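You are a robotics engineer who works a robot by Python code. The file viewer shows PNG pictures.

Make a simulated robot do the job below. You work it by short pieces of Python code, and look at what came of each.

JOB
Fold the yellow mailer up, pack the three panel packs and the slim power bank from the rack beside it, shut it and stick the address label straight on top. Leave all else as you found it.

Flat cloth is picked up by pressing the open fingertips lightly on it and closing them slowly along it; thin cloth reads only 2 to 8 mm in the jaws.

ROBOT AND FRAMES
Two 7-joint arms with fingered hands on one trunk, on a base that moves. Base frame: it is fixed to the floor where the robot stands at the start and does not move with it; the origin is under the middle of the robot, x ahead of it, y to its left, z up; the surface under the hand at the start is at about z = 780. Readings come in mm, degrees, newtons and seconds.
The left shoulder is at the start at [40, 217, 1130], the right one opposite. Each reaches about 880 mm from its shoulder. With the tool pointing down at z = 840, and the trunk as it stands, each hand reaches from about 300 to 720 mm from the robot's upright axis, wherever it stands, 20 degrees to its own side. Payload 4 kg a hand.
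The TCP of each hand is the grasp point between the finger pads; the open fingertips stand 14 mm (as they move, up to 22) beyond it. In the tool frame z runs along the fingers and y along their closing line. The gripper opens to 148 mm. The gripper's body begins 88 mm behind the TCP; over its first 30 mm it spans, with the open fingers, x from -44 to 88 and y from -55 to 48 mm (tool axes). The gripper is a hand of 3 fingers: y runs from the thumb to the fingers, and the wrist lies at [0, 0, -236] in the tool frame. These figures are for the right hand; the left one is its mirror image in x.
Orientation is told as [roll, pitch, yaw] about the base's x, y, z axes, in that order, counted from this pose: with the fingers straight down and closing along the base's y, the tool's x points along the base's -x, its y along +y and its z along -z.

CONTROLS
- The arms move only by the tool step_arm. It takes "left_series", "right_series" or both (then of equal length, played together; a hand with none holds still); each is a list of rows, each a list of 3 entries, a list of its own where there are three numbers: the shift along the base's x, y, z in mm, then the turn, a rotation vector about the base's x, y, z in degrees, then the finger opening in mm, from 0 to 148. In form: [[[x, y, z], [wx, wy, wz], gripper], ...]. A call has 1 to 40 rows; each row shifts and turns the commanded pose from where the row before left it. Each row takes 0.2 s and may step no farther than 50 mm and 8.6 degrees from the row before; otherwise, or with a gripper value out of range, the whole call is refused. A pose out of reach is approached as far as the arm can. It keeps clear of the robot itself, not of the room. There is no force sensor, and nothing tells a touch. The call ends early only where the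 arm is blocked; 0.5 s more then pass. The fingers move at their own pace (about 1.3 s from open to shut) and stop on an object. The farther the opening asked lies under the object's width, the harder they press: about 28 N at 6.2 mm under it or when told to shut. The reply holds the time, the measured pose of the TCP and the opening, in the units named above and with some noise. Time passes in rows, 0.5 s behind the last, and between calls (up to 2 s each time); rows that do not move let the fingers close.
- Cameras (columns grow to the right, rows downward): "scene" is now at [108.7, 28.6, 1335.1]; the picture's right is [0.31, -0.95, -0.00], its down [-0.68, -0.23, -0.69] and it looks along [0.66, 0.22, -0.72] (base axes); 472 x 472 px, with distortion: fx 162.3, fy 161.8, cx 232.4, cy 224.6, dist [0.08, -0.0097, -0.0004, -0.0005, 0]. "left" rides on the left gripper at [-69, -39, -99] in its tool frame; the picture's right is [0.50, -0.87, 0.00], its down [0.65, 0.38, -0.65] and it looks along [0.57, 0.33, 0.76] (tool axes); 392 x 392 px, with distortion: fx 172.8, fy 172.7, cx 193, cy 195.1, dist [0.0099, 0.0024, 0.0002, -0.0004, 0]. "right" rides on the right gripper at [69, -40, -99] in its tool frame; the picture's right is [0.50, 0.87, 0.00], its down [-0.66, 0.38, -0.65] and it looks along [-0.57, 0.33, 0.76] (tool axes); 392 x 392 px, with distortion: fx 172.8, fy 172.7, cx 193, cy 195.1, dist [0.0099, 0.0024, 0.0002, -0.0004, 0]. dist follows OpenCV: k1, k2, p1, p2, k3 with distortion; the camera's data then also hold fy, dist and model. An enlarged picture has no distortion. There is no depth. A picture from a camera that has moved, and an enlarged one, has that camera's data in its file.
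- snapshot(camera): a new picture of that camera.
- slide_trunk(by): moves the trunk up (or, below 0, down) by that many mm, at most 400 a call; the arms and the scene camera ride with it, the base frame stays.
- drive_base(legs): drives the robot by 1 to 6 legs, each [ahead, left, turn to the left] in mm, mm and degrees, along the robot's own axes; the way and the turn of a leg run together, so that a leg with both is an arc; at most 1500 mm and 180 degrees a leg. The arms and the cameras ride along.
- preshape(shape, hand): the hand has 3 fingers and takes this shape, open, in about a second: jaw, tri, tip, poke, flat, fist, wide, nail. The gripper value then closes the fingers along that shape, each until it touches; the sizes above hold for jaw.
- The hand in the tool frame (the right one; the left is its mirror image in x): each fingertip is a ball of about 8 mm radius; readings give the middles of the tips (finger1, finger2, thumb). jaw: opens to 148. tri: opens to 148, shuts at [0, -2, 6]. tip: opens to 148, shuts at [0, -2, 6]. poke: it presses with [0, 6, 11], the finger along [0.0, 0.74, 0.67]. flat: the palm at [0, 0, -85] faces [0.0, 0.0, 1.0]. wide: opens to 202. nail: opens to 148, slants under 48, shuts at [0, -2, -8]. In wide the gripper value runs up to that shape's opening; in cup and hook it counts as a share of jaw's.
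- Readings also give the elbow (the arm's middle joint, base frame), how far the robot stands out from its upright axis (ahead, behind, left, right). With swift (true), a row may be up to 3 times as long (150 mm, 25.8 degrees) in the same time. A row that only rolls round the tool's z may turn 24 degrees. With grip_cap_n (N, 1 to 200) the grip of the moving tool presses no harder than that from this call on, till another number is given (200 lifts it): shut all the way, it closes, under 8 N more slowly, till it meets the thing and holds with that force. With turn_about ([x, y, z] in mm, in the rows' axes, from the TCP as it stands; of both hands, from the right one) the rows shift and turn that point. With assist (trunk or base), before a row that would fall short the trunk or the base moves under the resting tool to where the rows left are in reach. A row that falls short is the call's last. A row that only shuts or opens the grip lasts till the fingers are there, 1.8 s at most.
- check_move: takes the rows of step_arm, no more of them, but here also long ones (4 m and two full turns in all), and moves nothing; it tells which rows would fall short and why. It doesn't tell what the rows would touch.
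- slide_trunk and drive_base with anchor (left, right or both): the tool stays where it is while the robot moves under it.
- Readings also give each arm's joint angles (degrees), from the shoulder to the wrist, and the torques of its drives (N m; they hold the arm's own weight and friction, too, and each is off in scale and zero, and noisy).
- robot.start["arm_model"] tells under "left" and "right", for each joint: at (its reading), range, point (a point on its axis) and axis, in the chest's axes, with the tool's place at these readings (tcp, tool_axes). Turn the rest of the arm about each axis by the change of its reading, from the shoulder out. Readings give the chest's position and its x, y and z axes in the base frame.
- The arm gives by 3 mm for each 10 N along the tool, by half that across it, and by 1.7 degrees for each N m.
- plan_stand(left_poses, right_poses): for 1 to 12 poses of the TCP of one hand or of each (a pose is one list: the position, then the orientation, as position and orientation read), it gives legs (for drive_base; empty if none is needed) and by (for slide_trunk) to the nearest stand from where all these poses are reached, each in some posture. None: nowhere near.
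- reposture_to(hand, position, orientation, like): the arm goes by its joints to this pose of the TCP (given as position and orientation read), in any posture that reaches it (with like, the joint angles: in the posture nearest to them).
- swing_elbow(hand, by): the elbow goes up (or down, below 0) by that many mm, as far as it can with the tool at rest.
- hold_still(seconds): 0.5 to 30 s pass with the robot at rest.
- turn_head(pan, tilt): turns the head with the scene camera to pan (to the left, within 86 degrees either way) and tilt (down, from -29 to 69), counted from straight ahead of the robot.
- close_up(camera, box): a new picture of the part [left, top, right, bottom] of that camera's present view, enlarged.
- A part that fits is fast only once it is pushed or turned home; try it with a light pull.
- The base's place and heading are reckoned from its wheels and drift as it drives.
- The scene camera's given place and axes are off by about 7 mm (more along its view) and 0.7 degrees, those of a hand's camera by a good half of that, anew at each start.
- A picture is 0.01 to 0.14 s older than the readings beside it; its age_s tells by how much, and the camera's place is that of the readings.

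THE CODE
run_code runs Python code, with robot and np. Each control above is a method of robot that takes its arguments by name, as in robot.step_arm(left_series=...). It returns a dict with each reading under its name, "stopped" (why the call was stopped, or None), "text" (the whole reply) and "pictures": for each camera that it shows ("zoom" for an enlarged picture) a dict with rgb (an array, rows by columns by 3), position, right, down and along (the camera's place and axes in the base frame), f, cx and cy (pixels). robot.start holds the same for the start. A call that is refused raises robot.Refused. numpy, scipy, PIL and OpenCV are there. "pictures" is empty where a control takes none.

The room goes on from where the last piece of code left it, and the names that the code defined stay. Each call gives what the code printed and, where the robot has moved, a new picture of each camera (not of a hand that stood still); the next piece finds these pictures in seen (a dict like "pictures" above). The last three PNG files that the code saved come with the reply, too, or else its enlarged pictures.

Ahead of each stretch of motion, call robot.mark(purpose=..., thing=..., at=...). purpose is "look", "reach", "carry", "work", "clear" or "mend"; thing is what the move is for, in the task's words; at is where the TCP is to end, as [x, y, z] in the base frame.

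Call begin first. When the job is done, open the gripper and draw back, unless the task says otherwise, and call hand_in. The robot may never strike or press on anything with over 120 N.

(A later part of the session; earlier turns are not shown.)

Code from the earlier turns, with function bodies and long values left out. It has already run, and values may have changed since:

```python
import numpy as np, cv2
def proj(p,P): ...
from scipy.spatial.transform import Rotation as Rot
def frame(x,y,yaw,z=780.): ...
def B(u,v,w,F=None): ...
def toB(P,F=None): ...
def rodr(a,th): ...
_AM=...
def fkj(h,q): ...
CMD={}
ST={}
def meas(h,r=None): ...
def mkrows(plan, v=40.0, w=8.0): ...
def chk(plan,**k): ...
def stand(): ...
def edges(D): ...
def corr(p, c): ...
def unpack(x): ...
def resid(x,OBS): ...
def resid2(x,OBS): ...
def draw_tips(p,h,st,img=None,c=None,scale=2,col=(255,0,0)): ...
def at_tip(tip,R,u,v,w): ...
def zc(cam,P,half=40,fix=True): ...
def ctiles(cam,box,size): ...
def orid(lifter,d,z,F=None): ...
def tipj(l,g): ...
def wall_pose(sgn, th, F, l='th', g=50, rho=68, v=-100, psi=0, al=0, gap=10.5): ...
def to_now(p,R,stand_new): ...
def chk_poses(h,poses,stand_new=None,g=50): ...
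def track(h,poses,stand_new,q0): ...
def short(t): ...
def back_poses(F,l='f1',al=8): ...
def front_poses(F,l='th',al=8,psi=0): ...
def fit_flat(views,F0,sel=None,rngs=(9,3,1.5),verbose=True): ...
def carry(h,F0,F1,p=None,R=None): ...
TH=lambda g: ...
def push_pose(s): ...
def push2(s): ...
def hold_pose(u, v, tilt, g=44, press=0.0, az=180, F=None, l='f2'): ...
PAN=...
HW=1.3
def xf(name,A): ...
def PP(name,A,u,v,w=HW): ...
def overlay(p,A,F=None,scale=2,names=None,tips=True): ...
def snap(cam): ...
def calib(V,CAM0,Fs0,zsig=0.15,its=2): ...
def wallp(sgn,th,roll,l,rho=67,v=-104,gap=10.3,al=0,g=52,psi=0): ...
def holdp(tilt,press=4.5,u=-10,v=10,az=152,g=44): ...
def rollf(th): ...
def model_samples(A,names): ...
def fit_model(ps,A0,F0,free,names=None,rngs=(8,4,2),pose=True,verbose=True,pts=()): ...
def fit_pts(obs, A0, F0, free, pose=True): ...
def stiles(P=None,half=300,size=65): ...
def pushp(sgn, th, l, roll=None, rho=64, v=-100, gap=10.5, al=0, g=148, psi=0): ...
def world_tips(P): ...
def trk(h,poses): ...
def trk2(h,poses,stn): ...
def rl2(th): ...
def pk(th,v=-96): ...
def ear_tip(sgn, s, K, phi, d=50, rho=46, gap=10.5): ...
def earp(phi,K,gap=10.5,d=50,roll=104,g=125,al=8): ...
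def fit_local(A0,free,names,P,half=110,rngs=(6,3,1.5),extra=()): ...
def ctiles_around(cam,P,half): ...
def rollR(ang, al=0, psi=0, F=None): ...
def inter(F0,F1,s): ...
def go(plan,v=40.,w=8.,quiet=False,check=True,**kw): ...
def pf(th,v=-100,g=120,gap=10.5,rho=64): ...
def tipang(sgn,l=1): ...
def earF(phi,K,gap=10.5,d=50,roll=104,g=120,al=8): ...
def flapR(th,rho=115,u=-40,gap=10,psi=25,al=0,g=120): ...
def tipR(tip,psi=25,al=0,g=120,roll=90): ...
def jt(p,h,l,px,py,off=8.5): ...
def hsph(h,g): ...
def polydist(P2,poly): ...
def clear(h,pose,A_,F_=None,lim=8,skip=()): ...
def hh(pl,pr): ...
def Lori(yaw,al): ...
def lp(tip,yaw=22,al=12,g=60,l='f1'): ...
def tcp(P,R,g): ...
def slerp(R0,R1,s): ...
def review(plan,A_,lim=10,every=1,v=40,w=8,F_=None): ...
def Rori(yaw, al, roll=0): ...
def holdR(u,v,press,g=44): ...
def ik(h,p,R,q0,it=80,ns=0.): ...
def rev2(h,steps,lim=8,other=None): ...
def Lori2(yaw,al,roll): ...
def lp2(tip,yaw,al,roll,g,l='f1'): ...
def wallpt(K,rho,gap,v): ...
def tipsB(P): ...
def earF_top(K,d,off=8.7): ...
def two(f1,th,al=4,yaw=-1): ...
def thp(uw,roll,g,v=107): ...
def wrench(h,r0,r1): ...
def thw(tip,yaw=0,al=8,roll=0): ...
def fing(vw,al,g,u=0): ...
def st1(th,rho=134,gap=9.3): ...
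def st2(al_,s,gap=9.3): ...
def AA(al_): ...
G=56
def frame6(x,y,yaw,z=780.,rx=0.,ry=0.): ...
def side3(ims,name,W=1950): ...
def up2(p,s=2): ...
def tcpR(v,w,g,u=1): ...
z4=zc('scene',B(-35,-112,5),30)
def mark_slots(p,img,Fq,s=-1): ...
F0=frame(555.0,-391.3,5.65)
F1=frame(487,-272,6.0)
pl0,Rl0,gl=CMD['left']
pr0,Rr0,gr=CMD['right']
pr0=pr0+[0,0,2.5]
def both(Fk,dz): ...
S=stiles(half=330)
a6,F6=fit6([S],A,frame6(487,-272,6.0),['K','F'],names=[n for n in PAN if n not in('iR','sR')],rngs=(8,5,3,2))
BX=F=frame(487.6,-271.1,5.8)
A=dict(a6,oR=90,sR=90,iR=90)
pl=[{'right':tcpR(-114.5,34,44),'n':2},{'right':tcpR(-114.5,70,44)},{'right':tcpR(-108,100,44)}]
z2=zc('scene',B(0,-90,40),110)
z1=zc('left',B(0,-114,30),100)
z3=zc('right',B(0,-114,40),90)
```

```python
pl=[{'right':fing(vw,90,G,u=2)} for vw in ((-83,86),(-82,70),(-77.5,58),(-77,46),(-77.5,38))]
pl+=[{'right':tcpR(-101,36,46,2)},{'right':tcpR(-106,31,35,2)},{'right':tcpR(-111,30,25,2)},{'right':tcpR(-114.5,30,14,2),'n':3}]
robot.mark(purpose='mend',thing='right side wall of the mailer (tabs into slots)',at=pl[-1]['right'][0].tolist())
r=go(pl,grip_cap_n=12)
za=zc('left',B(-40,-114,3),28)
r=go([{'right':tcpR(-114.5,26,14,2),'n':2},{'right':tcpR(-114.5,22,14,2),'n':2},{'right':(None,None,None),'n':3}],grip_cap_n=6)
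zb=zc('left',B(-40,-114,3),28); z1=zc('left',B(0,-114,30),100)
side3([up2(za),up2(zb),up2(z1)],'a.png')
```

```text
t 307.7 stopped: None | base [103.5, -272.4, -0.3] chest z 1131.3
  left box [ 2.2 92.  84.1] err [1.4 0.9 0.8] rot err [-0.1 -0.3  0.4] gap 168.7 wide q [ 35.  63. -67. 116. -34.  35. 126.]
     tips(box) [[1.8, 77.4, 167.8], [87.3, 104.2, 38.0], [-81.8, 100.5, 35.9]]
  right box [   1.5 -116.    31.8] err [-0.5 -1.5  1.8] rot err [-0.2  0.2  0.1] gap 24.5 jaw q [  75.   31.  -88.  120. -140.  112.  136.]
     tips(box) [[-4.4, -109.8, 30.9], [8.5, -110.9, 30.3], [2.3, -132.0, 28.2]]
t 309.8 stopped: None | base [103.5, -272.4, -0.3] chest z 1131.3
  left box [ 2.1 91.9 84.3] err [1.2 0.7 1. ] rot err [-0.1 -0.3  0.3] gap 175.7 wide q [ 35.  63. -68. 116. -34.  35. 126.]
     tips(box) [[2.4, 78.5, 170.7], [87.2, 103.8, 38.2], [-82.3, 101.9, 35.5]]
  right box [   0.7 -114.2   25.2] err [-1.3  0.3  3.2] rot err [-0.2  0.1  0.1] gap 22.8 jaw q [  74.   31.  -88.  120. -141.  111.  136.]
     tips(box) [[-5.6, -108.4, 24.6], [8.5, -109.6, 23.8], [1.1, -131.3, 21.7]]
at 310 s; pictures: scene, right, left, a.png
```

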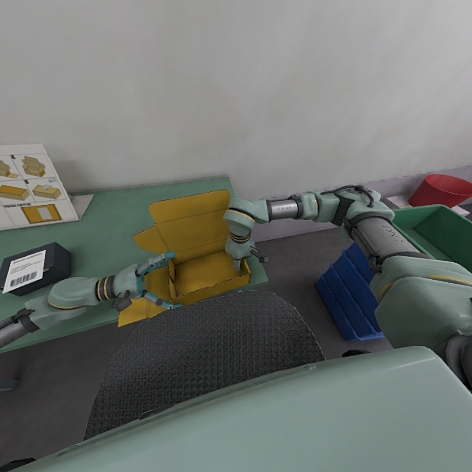

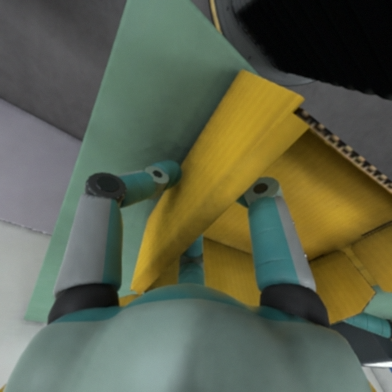

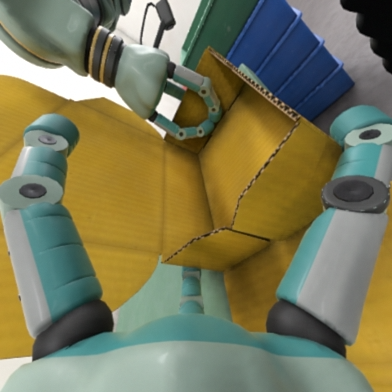

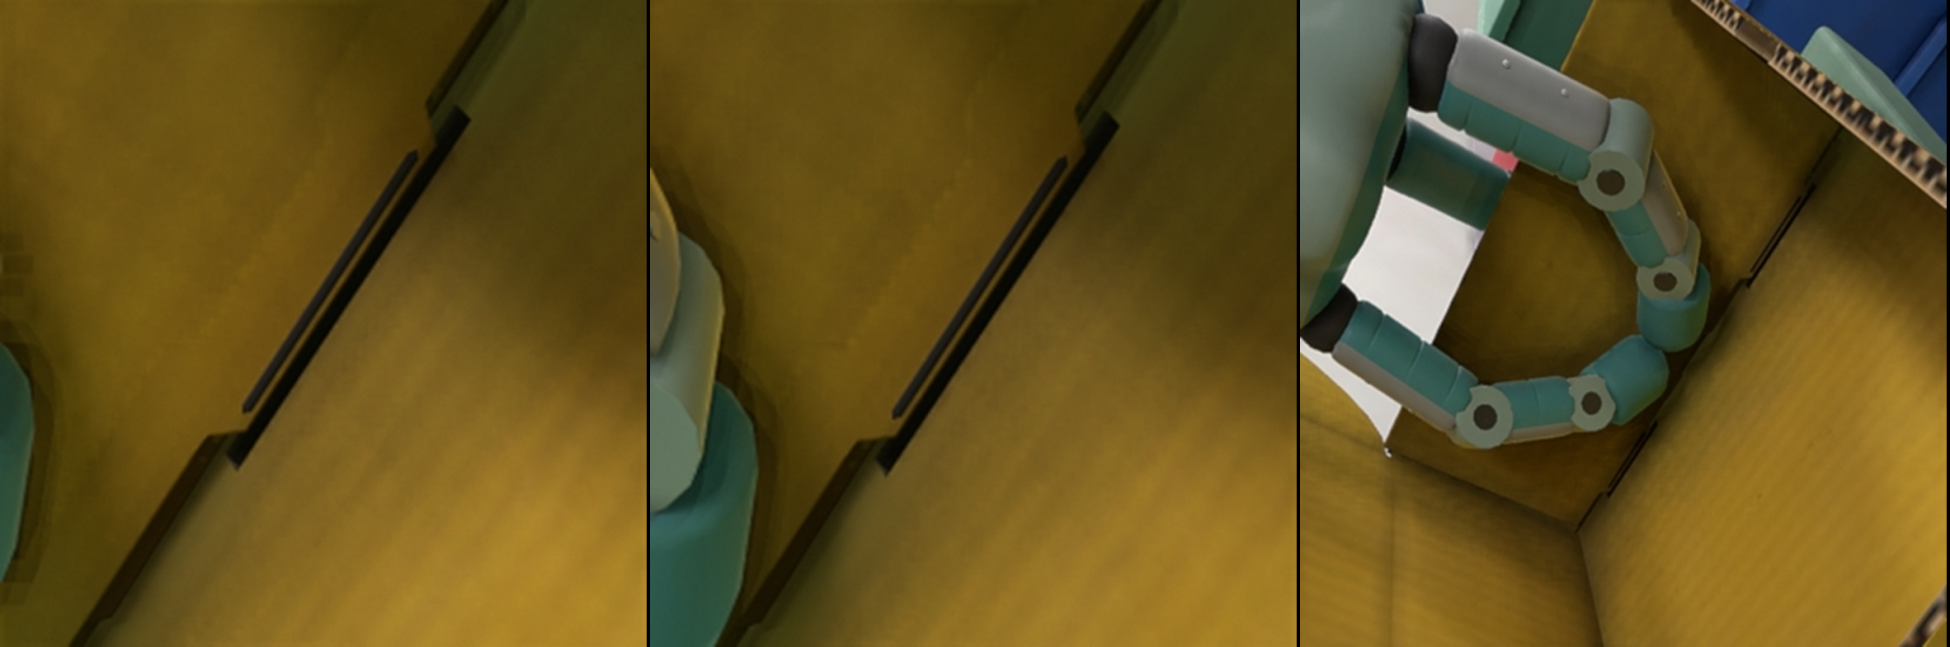

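```python
z2=zc('scene',B(-76,-117,72),14); z3=zc('right',B(-74,-117,78),14); z1=zc('left',B(-70,-114,74),25)
S=stiles(half=330)
a6,F6=fit6([S],A,frame6(487.6,-271.1,5.8),['K','F'],names=[n for n in PAN if n not in('iR','sR')],rngs=(5,3,2))
print(toB(z2['position']),toB(z3['position']),toB(z1['position']))
side3([overlay(z2,a6,F6),overlay(z3,a6,F6),overlay(z1,a6,F6)],'a.png')
side3([up2(z2),up2(z3),up2(z1)],'b.png')
```

```text
fit {'K': 90.0, 'F': 90.9} [ 488.3 -272.3  780.7] 5.7 rx,ry 0.1 0.0 n {'base': 10, 'F': 26, 'K': 1, 'lid': 2, 'tuck': 27, 'eFL': 2, 'eKL': 3, 'dL': 16, 'oL': 7, 'iL': 11, 'eKR': 1, 'dR': 1, 'oR': 1} med 0.21
[-275.6    1.7  554.2] [ -72.9 -153.9  133.7] [-75.3 185.5 137.2]
at 310 s; pictures: a.png, b.png
```

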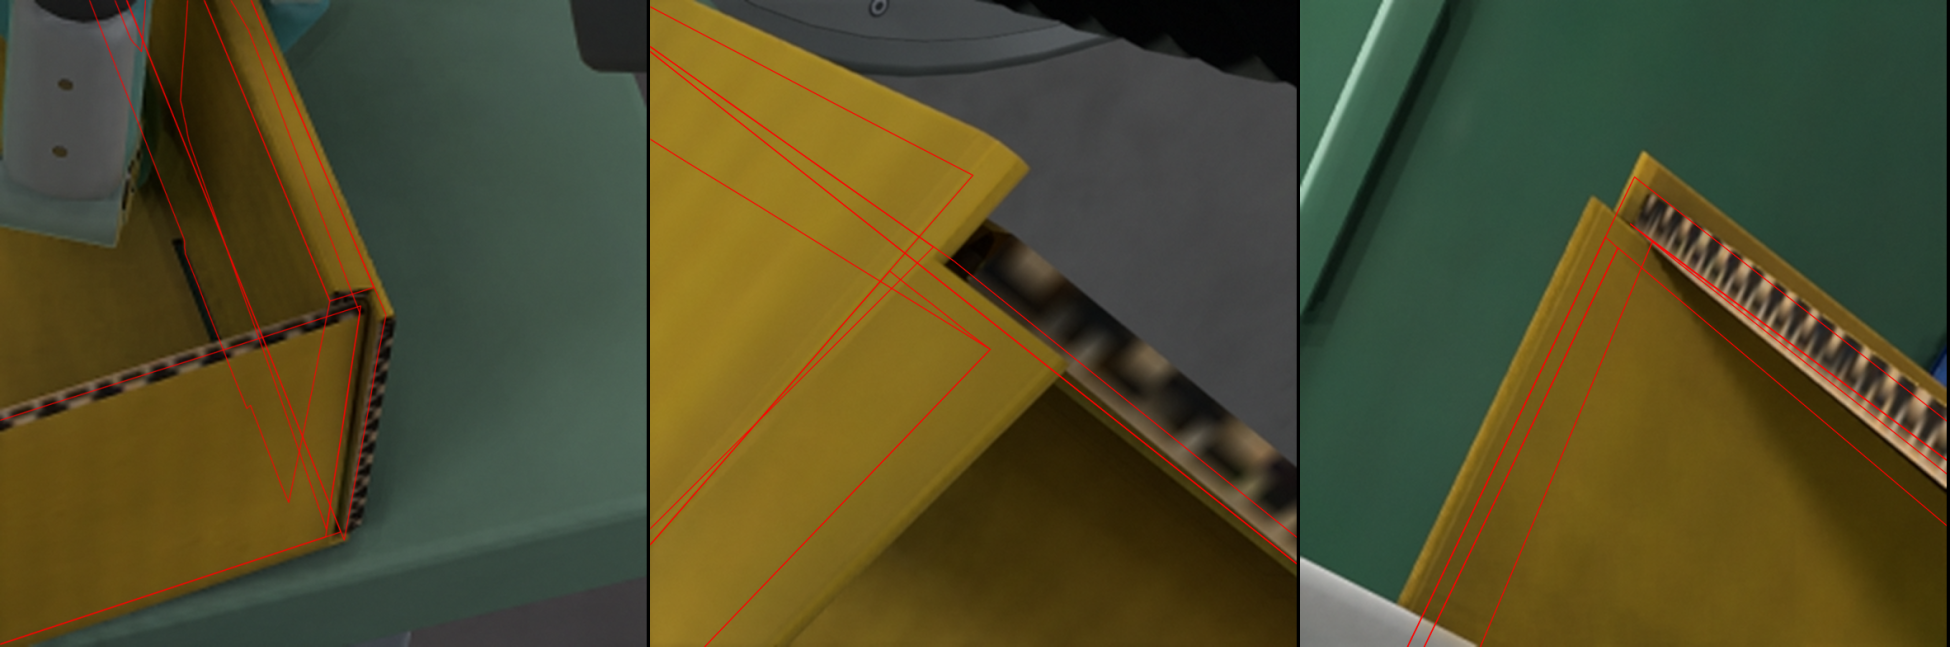

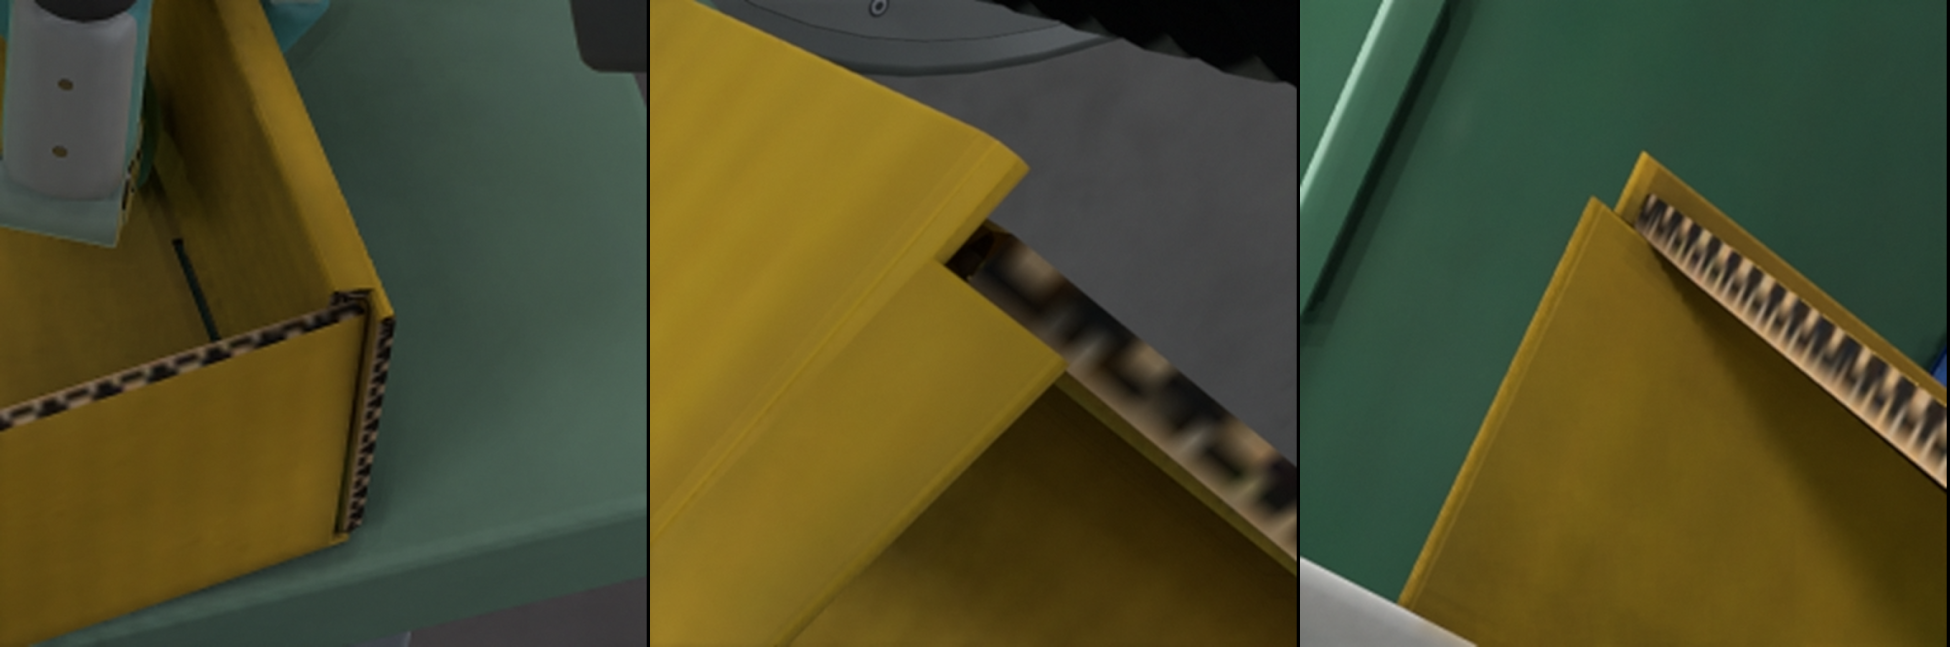

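```python
BX=F=frame(488.0,-272.2,5.7); A=dict(a6,oR=90,sR=65,iR=115,eFR=90,eKR=90)
Rnow=(meas('right')[0],meas('right')[1],8.)
for g in (24,50):
  for yaw in (-5,5,15):
    for al in (20,35,50):
        P=lp((-58,-113,90),yaw,al,g); ok,q,e=track('left',[P[:2]],stand(),ST['left_joint angles'])[0]
        nm,C,r_=hsph('left',g); W=P[0]+C@P[1].T
        print(g,yaw,al,'hh',int(hh(P,Rnow)),ok,np.round(q).astype(int).tolist(),'minx',int((W[:,0]-r_).min()),clear('left',P,A,lim=6))
print(ST['stands out'])
```

```text
24 -5 20 hh -14 True [85, 26, -123, 129, -29, -23, 170] minx 328 f1.tip/iR:1 f1.tip/sR:1 f1.d/iR:2 f1.d/sR:2 f1.tip/oR:6
24 -5 35 hh -13 True [102, 14, -132, 131, -7, -27, 170] minx 328 f1.tip/iR:1 f1.tip/sR:1 f1.d/iR:3 f1.d/sR:3 f1.tip/oR:6
24 -5 50 hh -13 True [117, 1, -136, 129, 10, -22, 170] minx 328 f1.tip/iR:1 f1.tip/sR:1 f1.d/iR:4 f1.d/sR:4 f1.tip/oR:6
24 5 20 hh -10 True [80, 25, -121, 135, -11, -42, 163] minx 313 f1.tip/iR:1 f1.tip/sR:1 f1.d/iR:2 f1.d/sR:2 f1.tip/oR:6
24 5 35 hh -8 True [99, 14, -129, 137, 8, -46, 170] minx 318 f1.tip/iR:1 f1.tip/sR:1 f1.d/iR:3 f1.d/sR:3 f1.tip/oR:6
24 5 50 hh -14 True [114, 1, -131, 133, 26, -37, 170] minx 324 f1.tip/iR:1 f1.tip/sR:1 f1.d/iR:4 f1.d/sR:4 f1.tip/oR:6
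24 15 20 hh -5 True [70, 24, -114, 139, 2, -61, 158] minx 302 f1.tip/iR:1 f1.tip/sR:1 f1.d/iR:3 f1.d/sR:3 f1.tip/oR:6
24 15 35 hh -7 True [91, 13, -121, 140, 23, -66, 170] minx 312 f1.tip/iR:1 f1.tip/sR:1 f1.d/iR:4 f1.d/sR:4 f1.tip/oR:6
24 15 50 hh -16 True [107, 3, -123, 136, 42, -55, 170] minx 322 f1.tip/iR:1 f1.tip/sR:1 f1.d/iR:5 f1.d/sR:5 f1.tip/oR:6
50 -5 20 hh -11 True [86, 25, -124, 131, -26, -26, 170] minx 316 f1.tip/iR:1 f1.tip/sR:1 f1.d/iR:3 f1.d/sR:3 f1.tip/oR:6
50 -5 35 hh -10 True [103, 13, -132, 133, -4, -30, 170] minx 317 f1.tip/iR:1 f1.tip/sR:1 f1.d/iR:4 f1.d/sR:4 f1.tip/oR:6
50 -5 50 hh -11 True [117, 0, -134, 131, 12, -24, 170] minx 317 f1.tip/iR:1 f1.tip/sR:1 f1.d/iR:5 f1.d/sR:5 f1.tip/oR:6
50 5 20 hh -7 True [80, 24, -121, 137, -8, -45, 162] minx 303 f1.tip/iR:1 f1.tip/sR:1 f1.d/sR:3 f1.d/iR:3 f1.tip/oR:6
50 5 35 hh -12 True [98, 12, -127, 138, 11, -49, 170] minx 308 f1.tip/iR:1 f1.tip/sR:1 f1.d/iR:4 f1.d/sR:4 f1.tip/oR:6
50 5 50 hh -19 True [114, 0, -130, 134, 29, -39, 170] minx 314 f1.tip/iR:1 f1.tip/sR:1 f1.d/iR:5 f1.d/sR:5 f1.tip/oR:6
50 15 20 hh -9 True [70, 22, -113, 141, 4, -65, 158] minx 293 f1.tip/iR:1 f1.tip/sR:1 f1.d/iR:3 f1.d/sR:3 f1.tip/oR:6
50 15 35 hh -19 True [90, 12, -119, 141, 26, -70, 170] minx 302 f1.tip/iR:1 f1.tip/sR:1 f1.d/iR:4 f1.d/sR:4 f1.tip/oR:6
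50 15 50 hh -26 True [106, 2, -121, 136, 45, -58, 170] minx 314 f1.tip/iR:1 f1.tip/sR:1 f1.d/iR:5 f1.d/sR:5 f1.tip/oR:6
[471.0, 276.0, 604.0, 441.0]
at 310 s; pictures: none, as the robot has not moved
```

```python
def pit(u,v,w,beta,g):
    R=rodr(BX['R'][:,1],-np.radians(beta))@Rori(0,90,30); return (B(u,v,w),R,float(g))
P=pit(22,-114.5,28,33,10); print(np.round(BX['R'].T@P[1][:,2],2),tipsB(P))
def mir(P):
    p,R,g=P; M=BX['R']@np.diag([1,-1,1.])@BX['R'].T; return (BX['o']+M@(p-BX['o']),M@R@np.diag([-1,1,1.]),g)
def tr(h,poses,stn,q0=None):
    for (ok,q,e),P in zip(track(h,[p[:2] for p in poses],stn,q0 or ST[h+'_joint angles']),poses): print('   ',np.round(toB(P[0])).astype(int).tolist(),ok,np.round(q).astype(int).tolist())
s0=stand()
def lift(th,rho,u,gap,yaw,al,roll,g=56):
    t=np.radians(th); R=Rori(yaw,al,roll)
    return mir((B(u,-120.7-rho*np.cos(t)-gap*np.sin(t),HW+rho*np.sin(t)-gap*np.cos(t))-R@tipj('f2',g),R,float(g)))
Lp=[lift(-4,134,-62,9.3,30,0,20),lift(20,134,-60,9.3,28,8,22),lift(45,134,-20,9.3,15,22,28),lift(70,134,25,9.3,3,33,30),mir(fing(st1(89),41,56)),mir(fing((-77,60),90,56)),mir(pit(22,-114.5,28,33,10))]
for dx in (0,-80):
    stn=(s0[0]+dx,s0[1],s0[2],s0[3]); print('base dx',dx)
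    tr('right',[pit(10,-114.5,28,15,10),P],stn); tr('left',Lp,stn)
print(clear('right',P,A,lim=10))
print(short(robot.check_move(right_series=mkrows([{'right':P}])[0]['right'])['text']))
```

```text
[ 0.5  0.  -0.8] [[16, -108, 17], [35, -108, 29], [25, -128, 23]]
base dx 0
    [10, -114, 28] True [75, 33, -94, 130, -157, 109, 147]
    [22, -114, 28] False [90, 28, -120, 139, -162, 100, 170]
    [-94, 242, -30] True [-37, 54, -15, 105, -19, 52, 28]
    [-93, 241, 26] True [-48, 65, -5, 121, -10, 35, 33]
    [-54, 225, 76] True [-51, 92, 5, 129, -6, 24, 44]
    [-7, 188, 112] True [-51, 119, 11, 126, 7, 26, 43]
    [0, 149, 125] True [-50, 131, 15, 129, 12, 17, 50]
    [0, 95, 66] False [-64, 145, 54, 127, 107, -66, 32]
    [22, 115, 28] False [-64, 145, 42, 142, 67, -104, 93]
base dx -80
    [10, -114, 28] True [76, 31, -91, 113, -150, 101, 136]
    [22, -114, 28] False [91, 29, -119, 123, -162, 84, 170]
    [-94, 242, -30] True [-20, 53, -22, 99, -21, 49, 38]
    [-93, 241, 26] True [-24, 66, -18, 115, -15, 32, 47]
    [-54, 225, 76] True [15, 78, -44, 118, -46, 34, 85]
    [-7, 188, 112] True [47, 67, -56, 111, -77, 60, 105]
    [0, 149, 125] True [59, 60, -63, 113, -90, 67, 118]
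    [0, 95, 66] True [84, 29, -92, 108, -129, 105, 142]
    [22, 115, 28] False [88, 29, -115, 128, -162, 100, 170]
th.tip/oR:-2 f1.tip/iR:-2 f2.tip/iR:-2 f1.d/iR:-0 f2.d/iR:-0 th.tip/eKR:0 f2.tip/eKR:1
right hand would fall short: row 5 (row 5: joint 5, 7 at its end (1 is at the shoulder); short by 3.0 mm and 7.0 degrees; another posture of the arm reaches the last pose; with assist the robot looks for a place from which the rows are in reach)
at 310 s; pictures: scene
```

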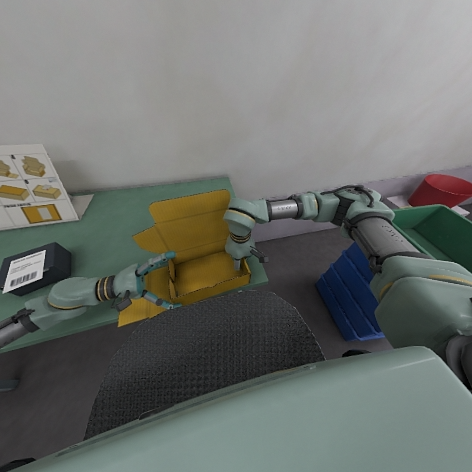

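```python
def margin(h,P,stn,q0):
    Fs=frame(*stn); pc=(P[0]-Fs['o'])@Fs['R']; Rc=Fs['R'].T@P[1]; m=_AM[h]; q=np.array(q0,float); best=(-99,None)
    for sgn in (1,-1):
        q,ok=ik(h,pc,Rc,np.array(q0,float)); nprev=None
        for k in range(25):
            pp,RR,pts,ax=fkj(h,q); e=np.linalg.norm(pp-pc)+np.degrees(Rot.from_matrix(Rc@RR.T).magnitude())
            if e<1.5:
                mg=np.minimum(q-m['lo'],m['hi']-q).min()
                if mg>best[0]: best=(mg,q.copy())
            J=np.vstack([np.cross(ax,pp-pts).T/250,ax.T]); n=np.linalg.svd(J)[2][-1]
            n=n*sgn*np.sign(n[2]) if nprev is None else n*np.sign(n@nprev); nprev=n
            q=np.clip(q+n*9,m['lo']+2,m['hi']-2); q,ok=ik(h,pc,Rc,q)
    return best
q0=[75,33,-94,125,-150,109,147]
for dx,dy,dz,dh in ((0,0,0,0),(-80,0,0,0),(-150,0,0,0),(-80,0,80,0),(-80,0,-80,0),(-80,100,0,0),(-150,100,0,0),(-80,0,0,15),(-120,0,0,6),(-200,0,0,6)):
    stn=(s0[0]+dx,s0[1]+dy,s0[2]+dh,s0[3]+dz); out=[]
    for h,PP_ in (('right',P),('left',mir(P))):
        mg,q=margin(h,PP_,stn,q0); out.append((int(mg),None if q is None else np.round(q).astype(int).tolist()))
    print(dx,dy,dz,dh,out)
```

```text
0 0 0 0 [(-99, None), (-99, None)]
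-80 0 0 0 [(-99, None), (-99, None)]
-150 0 0 0 [(2, [80, 31, -101, 108, -161, 84, 149]), (2, [87, 29, -112, 113, -162, 89, 167])]
-80 0 80 0 [(-99, None), (-99, None)]
-80 0 -80 0 [(5, [91, 33, -102, 127, -159, 97, 154]), (2, [94, 32, -105, 132, -162, 107, 166])]
-80 100 0 0 [(-99, None), (-99, None)]
-150 100 0 0 [(5, [76, 45, -95, 111, -158, 78, 139]), (2, [85, 14, -108, 104, -162, 96, 167])]
-80 0 0 15 [(-99, None), (-99, None)]
-120 0 0 6 [(2, [91, 35, -118, 120, -162, 81, 168]), (2, [89, 22, -114, 115, -162, 89, 170])]
-200 0 0 6 [(7, [80, 36, -100, 102, -157, 79, 147]), (7, [84, 20, -105, 96, -156, 83, 155])]
at 310 s; pictures: none, as the robot has not moved
```

```python
def pair(f1,f2,g,al=92):
    f1=np.array(f1,float); f2=np.array(f2,float); x=(f1-f2)/np.linalg.norm(f1-f2); a_=np.radians(al)
    z=np.array([0,np.cos(a_),-np.sin(a_)]); z-=x*(z@x); z/=np.linalg.norm(z); R=BX['R']@np.stack([x,np.cross(z,x),z],1)
    return (B(*f2)-R@tipj('f2',g),R,float(g))
G2=110
def pr(f2,beta,dv,al=92,g=G2):
    b=np.radians(beta); L=np.sqrt(3)*(g/2+8); return pair((f2[0]-L*np.cos(b),f2[1]+dv,f2[2]-L*np.sin(b)),f2,g,al)
st=[((B(2,-114.5,24),Rori(0,90,30),float(G2)),dict(sR=70,iR=82)),(pr((57,-84,56),10,0),dict(sR=70,iR=75)),(pr((60,-90,86),19,2),dict(sR=70,iR=75)),(pr((60,-102,96),23,6),dict(sR=70,iR=88)),(pr((60,-113.5,95),23,9.5),dict(sR=70,iR=110)),(pr((60,-113.5,89),23,9.5),dict(sR=70,iR=110)),(pr((60,-113.5,76),23,9.5),dict(sR=70,iR=110))]
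for s in st: print(tipsB(s[0]))
rev2('right',st)
chk([{'right':s[0]} for s in st])
```

```text
[[-53, -83, 18], [57, -83, 18], [2, -178, 18]]
[[-50, -84, 37], [57, -84, 56], [3, -178, 50]]
[[-43, -88, 50], [60, -90, 86], [5, -183, 72]]
[[-40, -96, 53], [60, -102, 96], [3, -193, 78]]
[[-40, -104, 53], [60, -113, 95], [0, -203, 77]]
[[-40, -104, 47], [60, -113, 89], [0, -203, 71]]
[[-40, -104, 34], [60, -113, 76], [0, -203, 58]]
   [2, -115, 24]  [76, 31, -91, 119, -139, 108, 137] hh 155 {'sR': 70, 'iR': 82} f1.tip/iR:-9 f2.tip/iR:-9 f2.d/iR:-7 f1.d/iR:-7 f2.m/iR:3 f1.m/iR:3 f2.m/K:4
   [2, -115, 54]  [81, 31, -94, 128, -147, 110, 146] hh 150 {'sR': 70, 'iR': 75} f1.tip/iR:-8 f1.d/iR:-5 f1.m/F:2 f2.tip/iR:3 f2.d/iR:7 f1.d/F:7 f1.m/iR:7
   [5, -120, 75]  [84, 32, -96, 136, -155, 113, 153] hh 154 {'sR': 70, 'iR': 75} f1.tip/iR:-4 f1.d/iR:-0 f1.m/F:7 f2.d/lid:7 f2.tip/lid:7
   [5, -130, 81]  [85, 33, -97, 139, -161, 116, 156] hh 163 {'sR': 70, 'iR': 88} f1.tip/iR:-2 f1.d/iR:1 f2.tip/lid:7 f2.d/lid:7
   [4, -140, 80]  [84, 34, -97, 139, -161, 117, 156] hh 172 {'sR': 70, 'iR': 110} f1.tip/iR:1 f1.d/iR:2 f1.tip/eFR:5 f1.m/iR:5 f1.m/sR:5 f1.d/eFR:6 f2.tip/sR:7
   [4, -140, 74]  [84, 34, -98, 139, -162, 116, 156] hh 172 {'sR': 70, 'iR': 110} f2.tip/sR:1 f2.tip/iR:1 f1.tip/iR:1 f1.d/iR:2 f2.tip/oR:5 f1.tip/eFR:5 f1.m/iR:5
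   [4, -140, 61]  [85, 34, -102, 138, -162, 112, 160] hh 172 {'sR': 70, 'iR': 110} f2.tip/iR:-8 f2.tip/sR:-6 f2.d/sR:-6 f2.d/iR:-6 f2.tip/eKR:-4 f2.tip/oR:-2 f2.d/oR:0
9 rows: every row is in reach
right fingertips at the last pose, as now bent (base frame): [[499.0, -405.0, 839.0], [513.0, -406.0, 844.0], [506.0, -428.0, 839.0]]
at 310 s; pictures: scene
```

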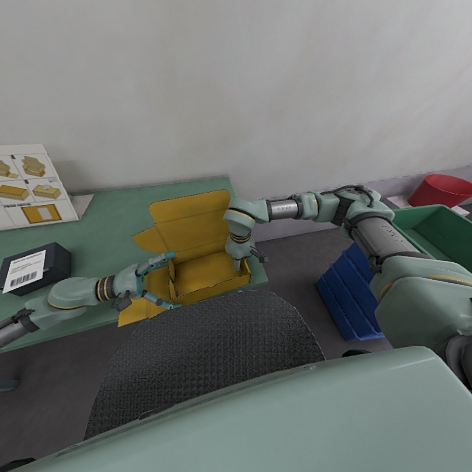

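```python
pl=[{'right':(B(2,-114.5,27),Rori(0,90,30),80.)},{'right':pr((52,-87,56),11,0,g=96)},{'right':pr((59,-92,86),19,2)},{'right':pr((60,-103,96),22,6)},{'right':pr((60,-113.5,95),22,9)}]
robot.mark(purpose='mend',thing='right side wall of the mailer (press the tabs home)',at=pl[-1]['right'][0].tolist())
r=go(pl,grip_cap_n=60)
S=stiles(half=330)
a6,F6=fit6([S],A,frame6(488,-272.2,5.7),['K','F'],names=[n for n in PAN if n not in('iR','sR')],rngs=(5,3,2))
za=zc('left',B(-40,-114,3),28); z1=zc('left',B(0,-114,50),110); z3=zc('right',B(55,-116,80),40)
side3([up2(za),up2(z1),overlay(z3,a6,F6)],'a.png')
```

```text
t 311.8 stopped: None | base [103.5, -272.4, -0.3] chest z 1131.3
  left box [ 1.1 92.3 84.2] err [ 0.7 -0.   0.9] rot err [-0.4 -0.2  0.2] gap 167.4 wide q [ 35.  62. -67. 116. -34.  35. 126.]
     tips(box) [[1.8, 78.2, 168.8], [86.0, 104.0, 37.8], [-83.5, 101.0, 35.7]]
  right box [   1.7 -140.4   81.5] err [-2.5 -0.5  0.2] rot err [-0.1  0.1 -0.3] gap 119.0 jaw q [  82.   34.  -93.  140. -162.  121.  153.]
     tips(box) [[-54.4, -95.4, 53.2], [58.1, -114.2, 95.9], [-3.0, -203.6, 78.3]]
fit {'K': 91.3, 'F': 88.0} [ 491.2 -275.2  780.9] 6.3 rx,ry 0.2 1.1 n {'base': 9, 'F': 25, 'K': 3, 'tuck': 29, 'eFL': 2, 'eKL': 1, 'dL': 17, 'oL': 8, 'iL': 10, 'eFR': 1, 'dR': 5, 'oR': 6} med 0.44
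at 312 s; pictures: scene, right, left, a.png
```

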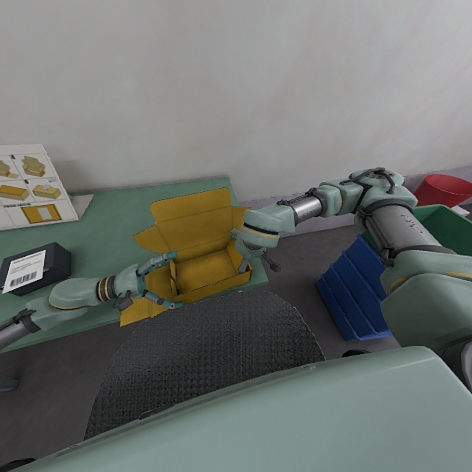

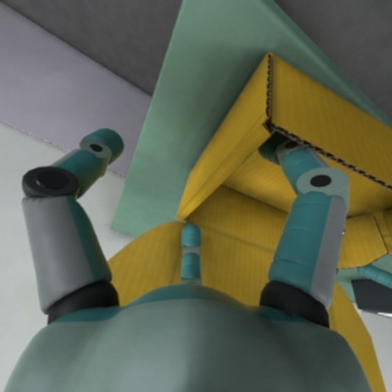

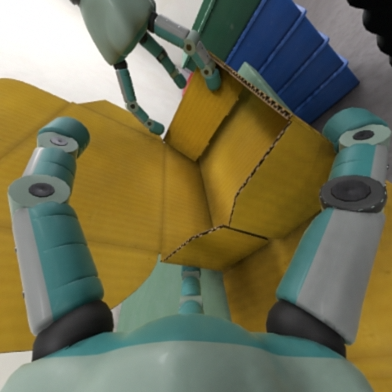

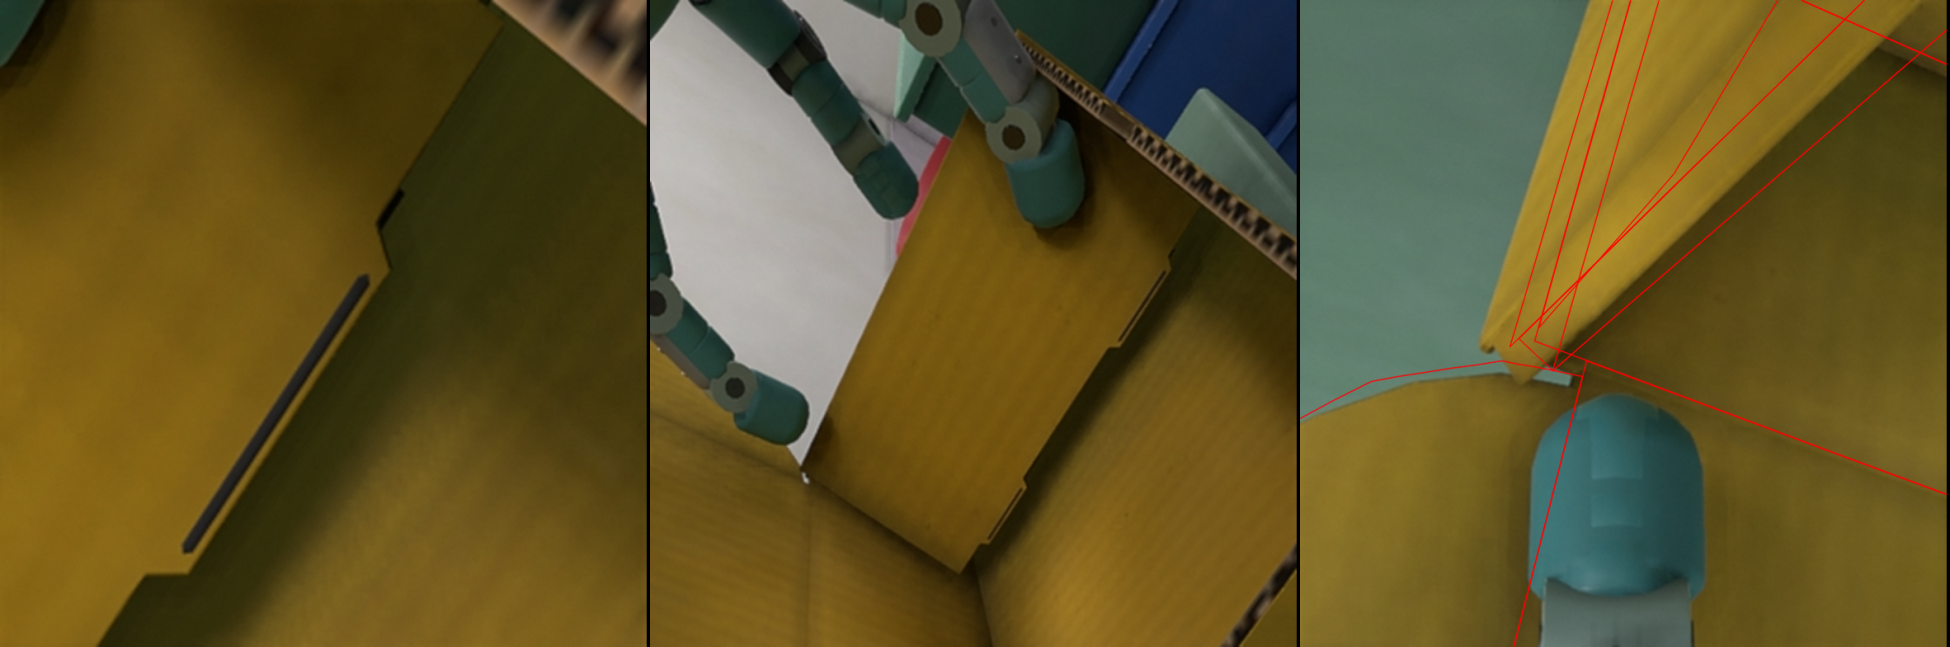

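```python
pl=[{'right':pr((58,-98,100),18,5)},{'right':pr((54,-86,104),8,1)},{'right':fing((-84,100),90,G2,u=2)},{'right':fing((-84,94),90,G,u=2),'n':2}]
robot.mark(purpose='mend',thing='right side wall of the mailer',at=pl[-1]['right'][0].tolist())
r=go(pl,grip_cap_n=28)
S=stiles(half=330); Rt=ctiles('right',[60,0,340,300],65)
a6,F6=fit6([S],A,frame6(490,-274,6),['K','F'],names=[n for n in PAN if n not in('iR','sR')],rngs=(5,3,2))
a7,_=fit6([S,Rt],dict(a6,oR=87,sR=55,iR=60),F6,['oR','sR','iR'],names=['oR','sR','iR'],rngs=(8,5,3,2),pose=False)
z2=zc('scene',B(-60,-110,65),45); z3=zc('right',B(-50,-110,78),45); z1=zc('left',B(0,-100,50),110)
side3([overlay(z2,a7,F6),overlay(z3,a7,F6),overlay(z1,a7,F6)],'a.png')
```

```text
t 314.5 stopped: None | base [103.4, -272.4, -0.3] chest z 1131.3
  left box [ 1.8 93.5 84.8] err [1.4 1.2 1.5] rot err [-0.3 -0.1  0.3] gap 173.9 wide q [ 35.  63. -67. 116. -34.  35. 126.]
     tips(box) [[1.3, 80.2, 170.4], [86.7, 105.4, 38.4], [-82.8, 102.3, 36.3]]
  right box [   0.3 -101.4  102.2] err [-1.7  0.6  2.2] rot err [-0.1  0.1  0.1] gap 61.1 jaw q [  82.   30.  -83.  122. -134.  119.  136.]
     tips(box) [[-32.6, -82.5, 96.2], [35.0, -81.7, 96.1], [0.1, -141.6, 95.6]]
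fit {'K': 90.4, 'F': 90.9} [ 488.4 -275.1  780.2] 5.6 rx,ry 0.0 0.1 n {'base': 9, 'F': 26, 'lid': 1, 'tuck': 20, 'eFL': 3, 'eKL': 3, 'dL': 17, 'oL': 7, 'iL': 10, 'eFR': 1, 'eKR': 1, 'dR': 4, 'oR': 6} med 0.23
fit {'oR': 82.9, 'sR': 23.6, 'iR': 88.8} [ 488.4 -275.1  780.2] 5.6 rx,ry 0.0 0.1 n {'oR': 16, 'iR': 12} med 0.29
at 314 s; pictures: scene, right, left, a.png
```

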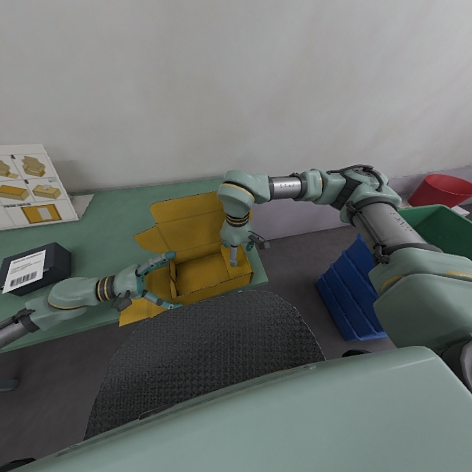

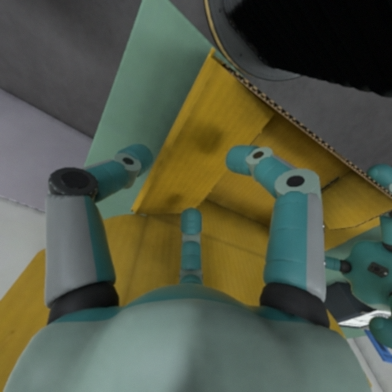

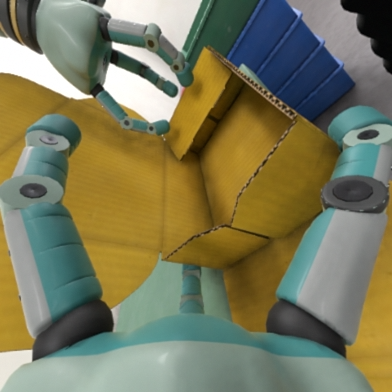

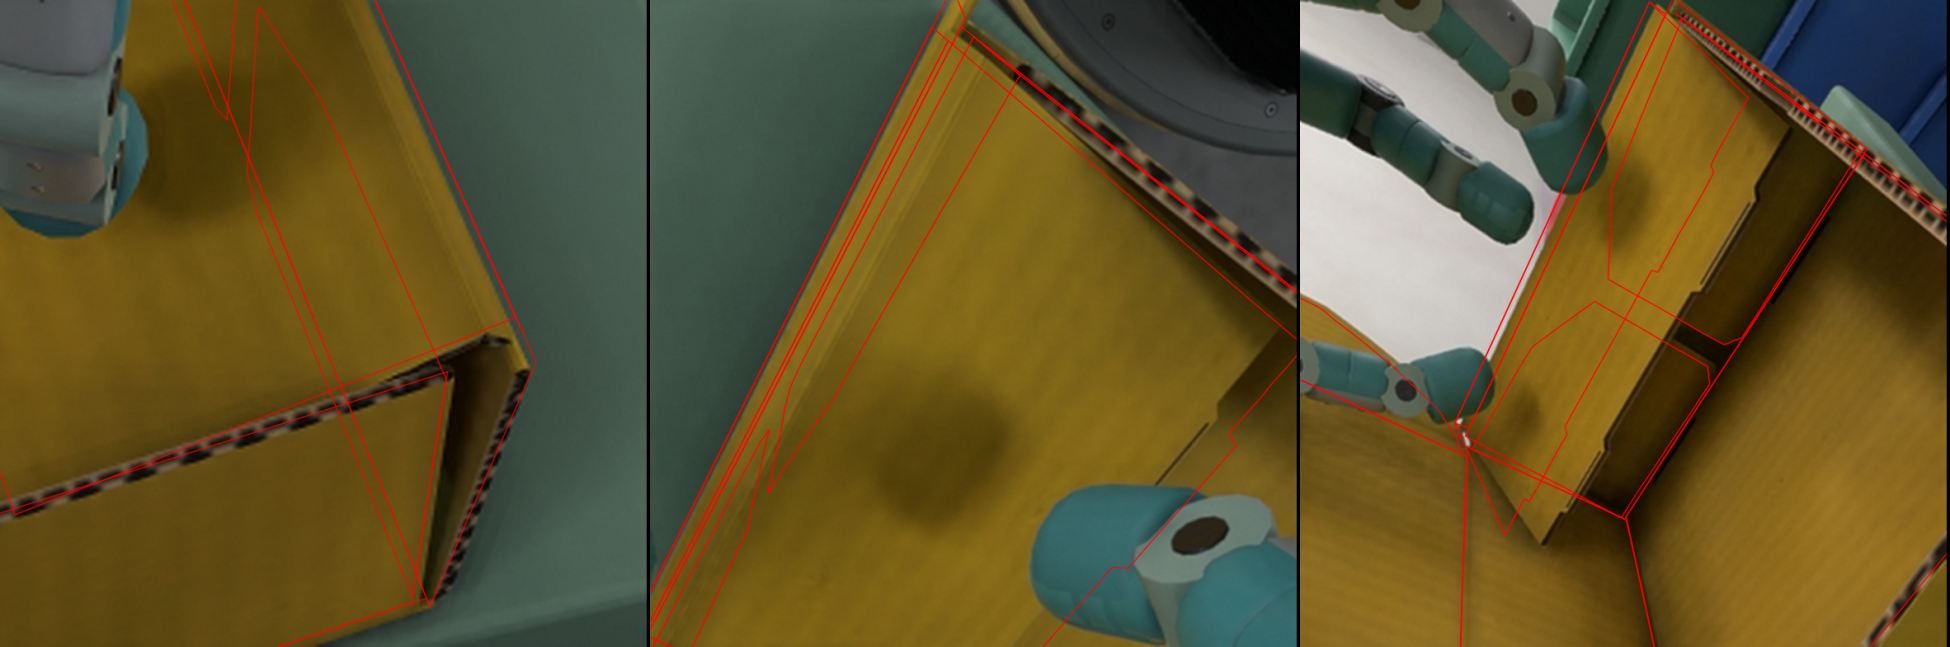

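```python
BX=F=frame(488.4,-275.1,5.6); A=dict(a6,oR=90,sR=80,iR=70)
pl=[{'right':fing(vw,90,G,u=2)} for vw in ((-86,82),(-85,70),(-79,60),(-77,48),(-77,36),(-80,30))]
robot.mark(purpose='work',thing='right side wall of the mailer (tabs into slots)',at=pl[-1]['right'][0].tolist())
r=go(pl)
z2=zc('scene',B(-60,-110,55),55); z3=zc('right',B(-50,-110,70),45); z1=zc('left',B(-30,-100,20),70)
A.update(sR=82,iR=74)
side3([overlay(z2,A,F),overlay(z3,A,F),mark_slots(z1,overlay(z1,A,F),F)],'a.png')
```

```text
t 316.4 stopped: None | base [103.5, -272.4, -0.3] chest z 1131.3
  left box [ 2.  96.6 84.6] err [1.9 1.4 1.3] rot err [-0.3 -0.1  0.4] gap 167.0 wide q [ 35.  63. -67. 116. -34.  35. 126.]
     tips(box) [[2.2, 81.4, 162.5], [86.4, 107.5, 38.5], [-82.4, 104.9, 37.6]]
  right box [  0.  -97.1  37.1] err [-2.   0.9  1.1] rot err [-0.1  0.2  0.2] gap 56.2 jaw q [  75.   29.  -87.  120. -141.  114.  137.]
     tips(box) [[-31.6, -78.1, 31.1], [30.0, -79.2, 31.2], [-0.1, -132.0, 31.0]]
at 316 s; pictures: scene, right, left, a.png
```

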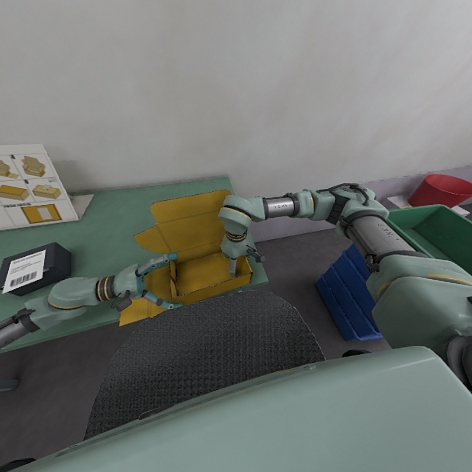

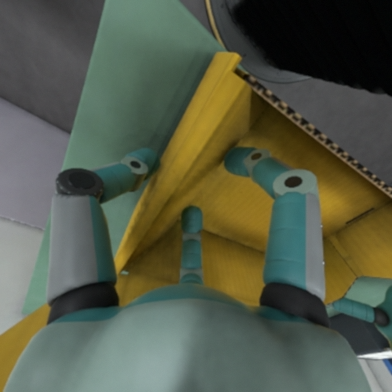

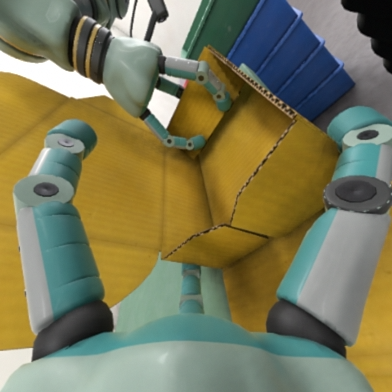

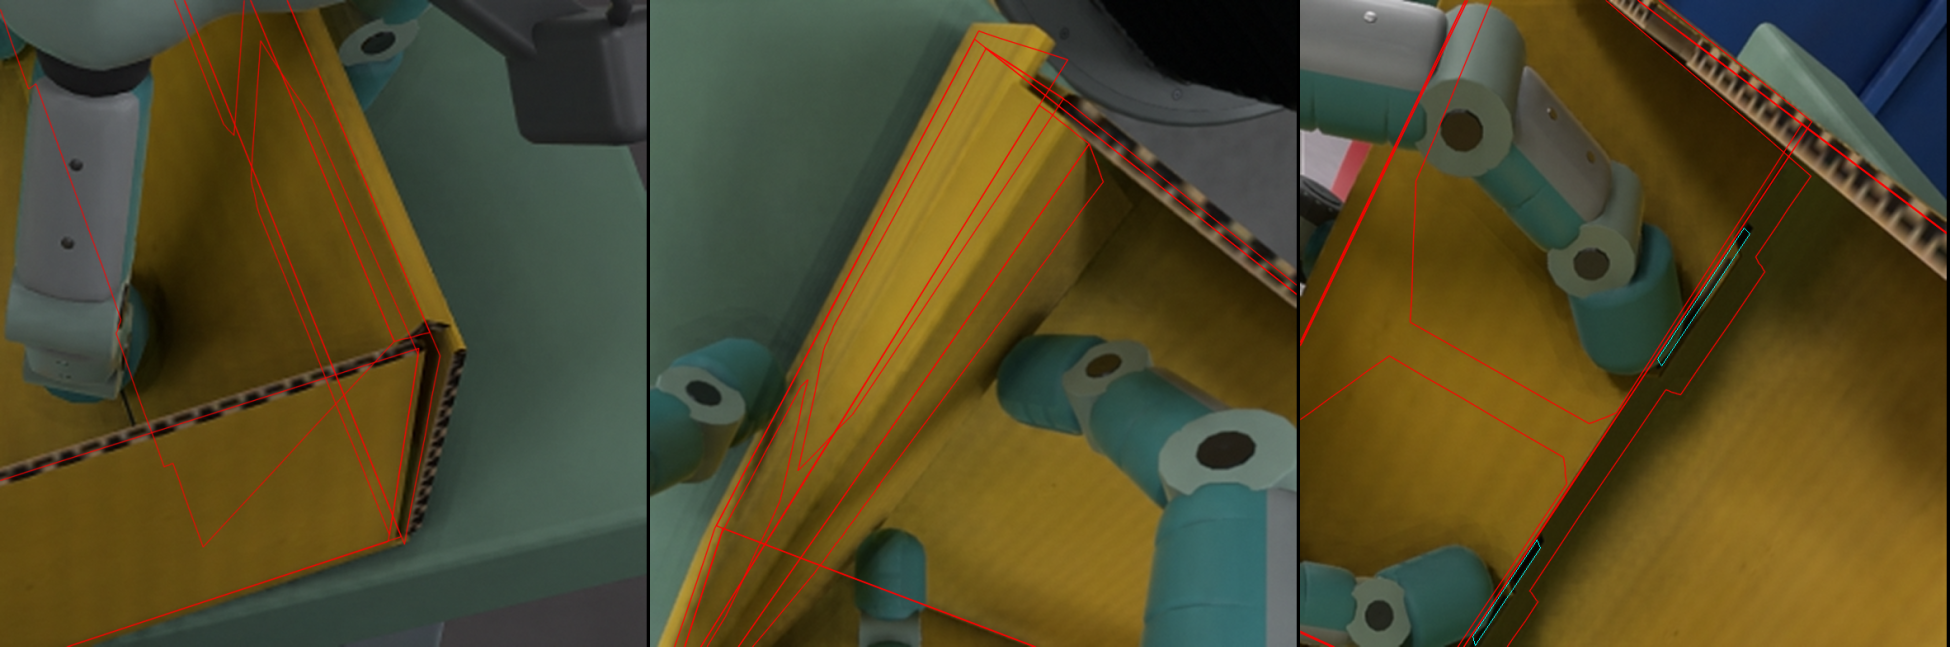

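```python
pl=[{'right':fing(vw,90,G,u=2)} for vw in ((-79,44),(-84,62),(-92,84),(-108,97),(-123.5,97))]
robot.mark(purpose='mend',thing='top strip of the right side wall',at=pl[-1]['right'][0].tolist())
r=go(pl)
z2=zc('scene',B(-72,-120,75),20); z3=zc('right',B(-60,-124,80),25); z1=zc('left',B(-50,-110,70),50)
S=stiles(half=330)
a6,F6=fit6([S],A,frame6(488.4,-275.1,5.6),['K','F'],names=[n for n in PAN if n not in('iR','sR','oR')],rngs=(5,3,2))
a7=dict(a6,oR=83,sR=55,iR=70)
side3([overlay(z2,a7,F6),overlay(z3,a7,F6),overlay(z1,a7,F6)],'a.png')
```

```text
t 318.0 stopped: None | base [103.5, -272.4, -0.3] chest z 1131.3
  left box [ 1.6 96.1 84.9] err [1.5 0.9 1.6] rot err [-0.3 -0.3  0.4] gap 174.4 wide q [ 35.  63. -67. 116. -34.  35. 126.]
     tips(box) [[1.6, 82.3, 171.3], [87.0, 109.3, 38.2], [-83.8, 104.9, 36.9]]
  right box [   0.9 -141.6  103.5] err [-1.1 -0.1  0.5] rot err [-0.  -0.   0.3] gap 56.2 jaw q [  82.   36.  -83.  124. -133.  118.  131.]
     tips(box) [[-29.8, -123.0, 97.3], [30.9, -123.6, 97.7], [1.4, -177.0, 96.8]]
fit {'K': 90.7, 'F': 91.2} [ 487.9 -276.3  780.7] 5.3 rx,ry 0.0 0.1 n {'base': 9, 'F': 26, 'K': 2, 'lid': 3, 'tuck': 29, 'eFL': 2, 'eKL': 3, 'dL': 16, 'oL': 8, 'iL': 10, 'eFR': 2, 'dR': 3} med 0.3
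at 318 s; pictures: scene, right, left, a.png
```

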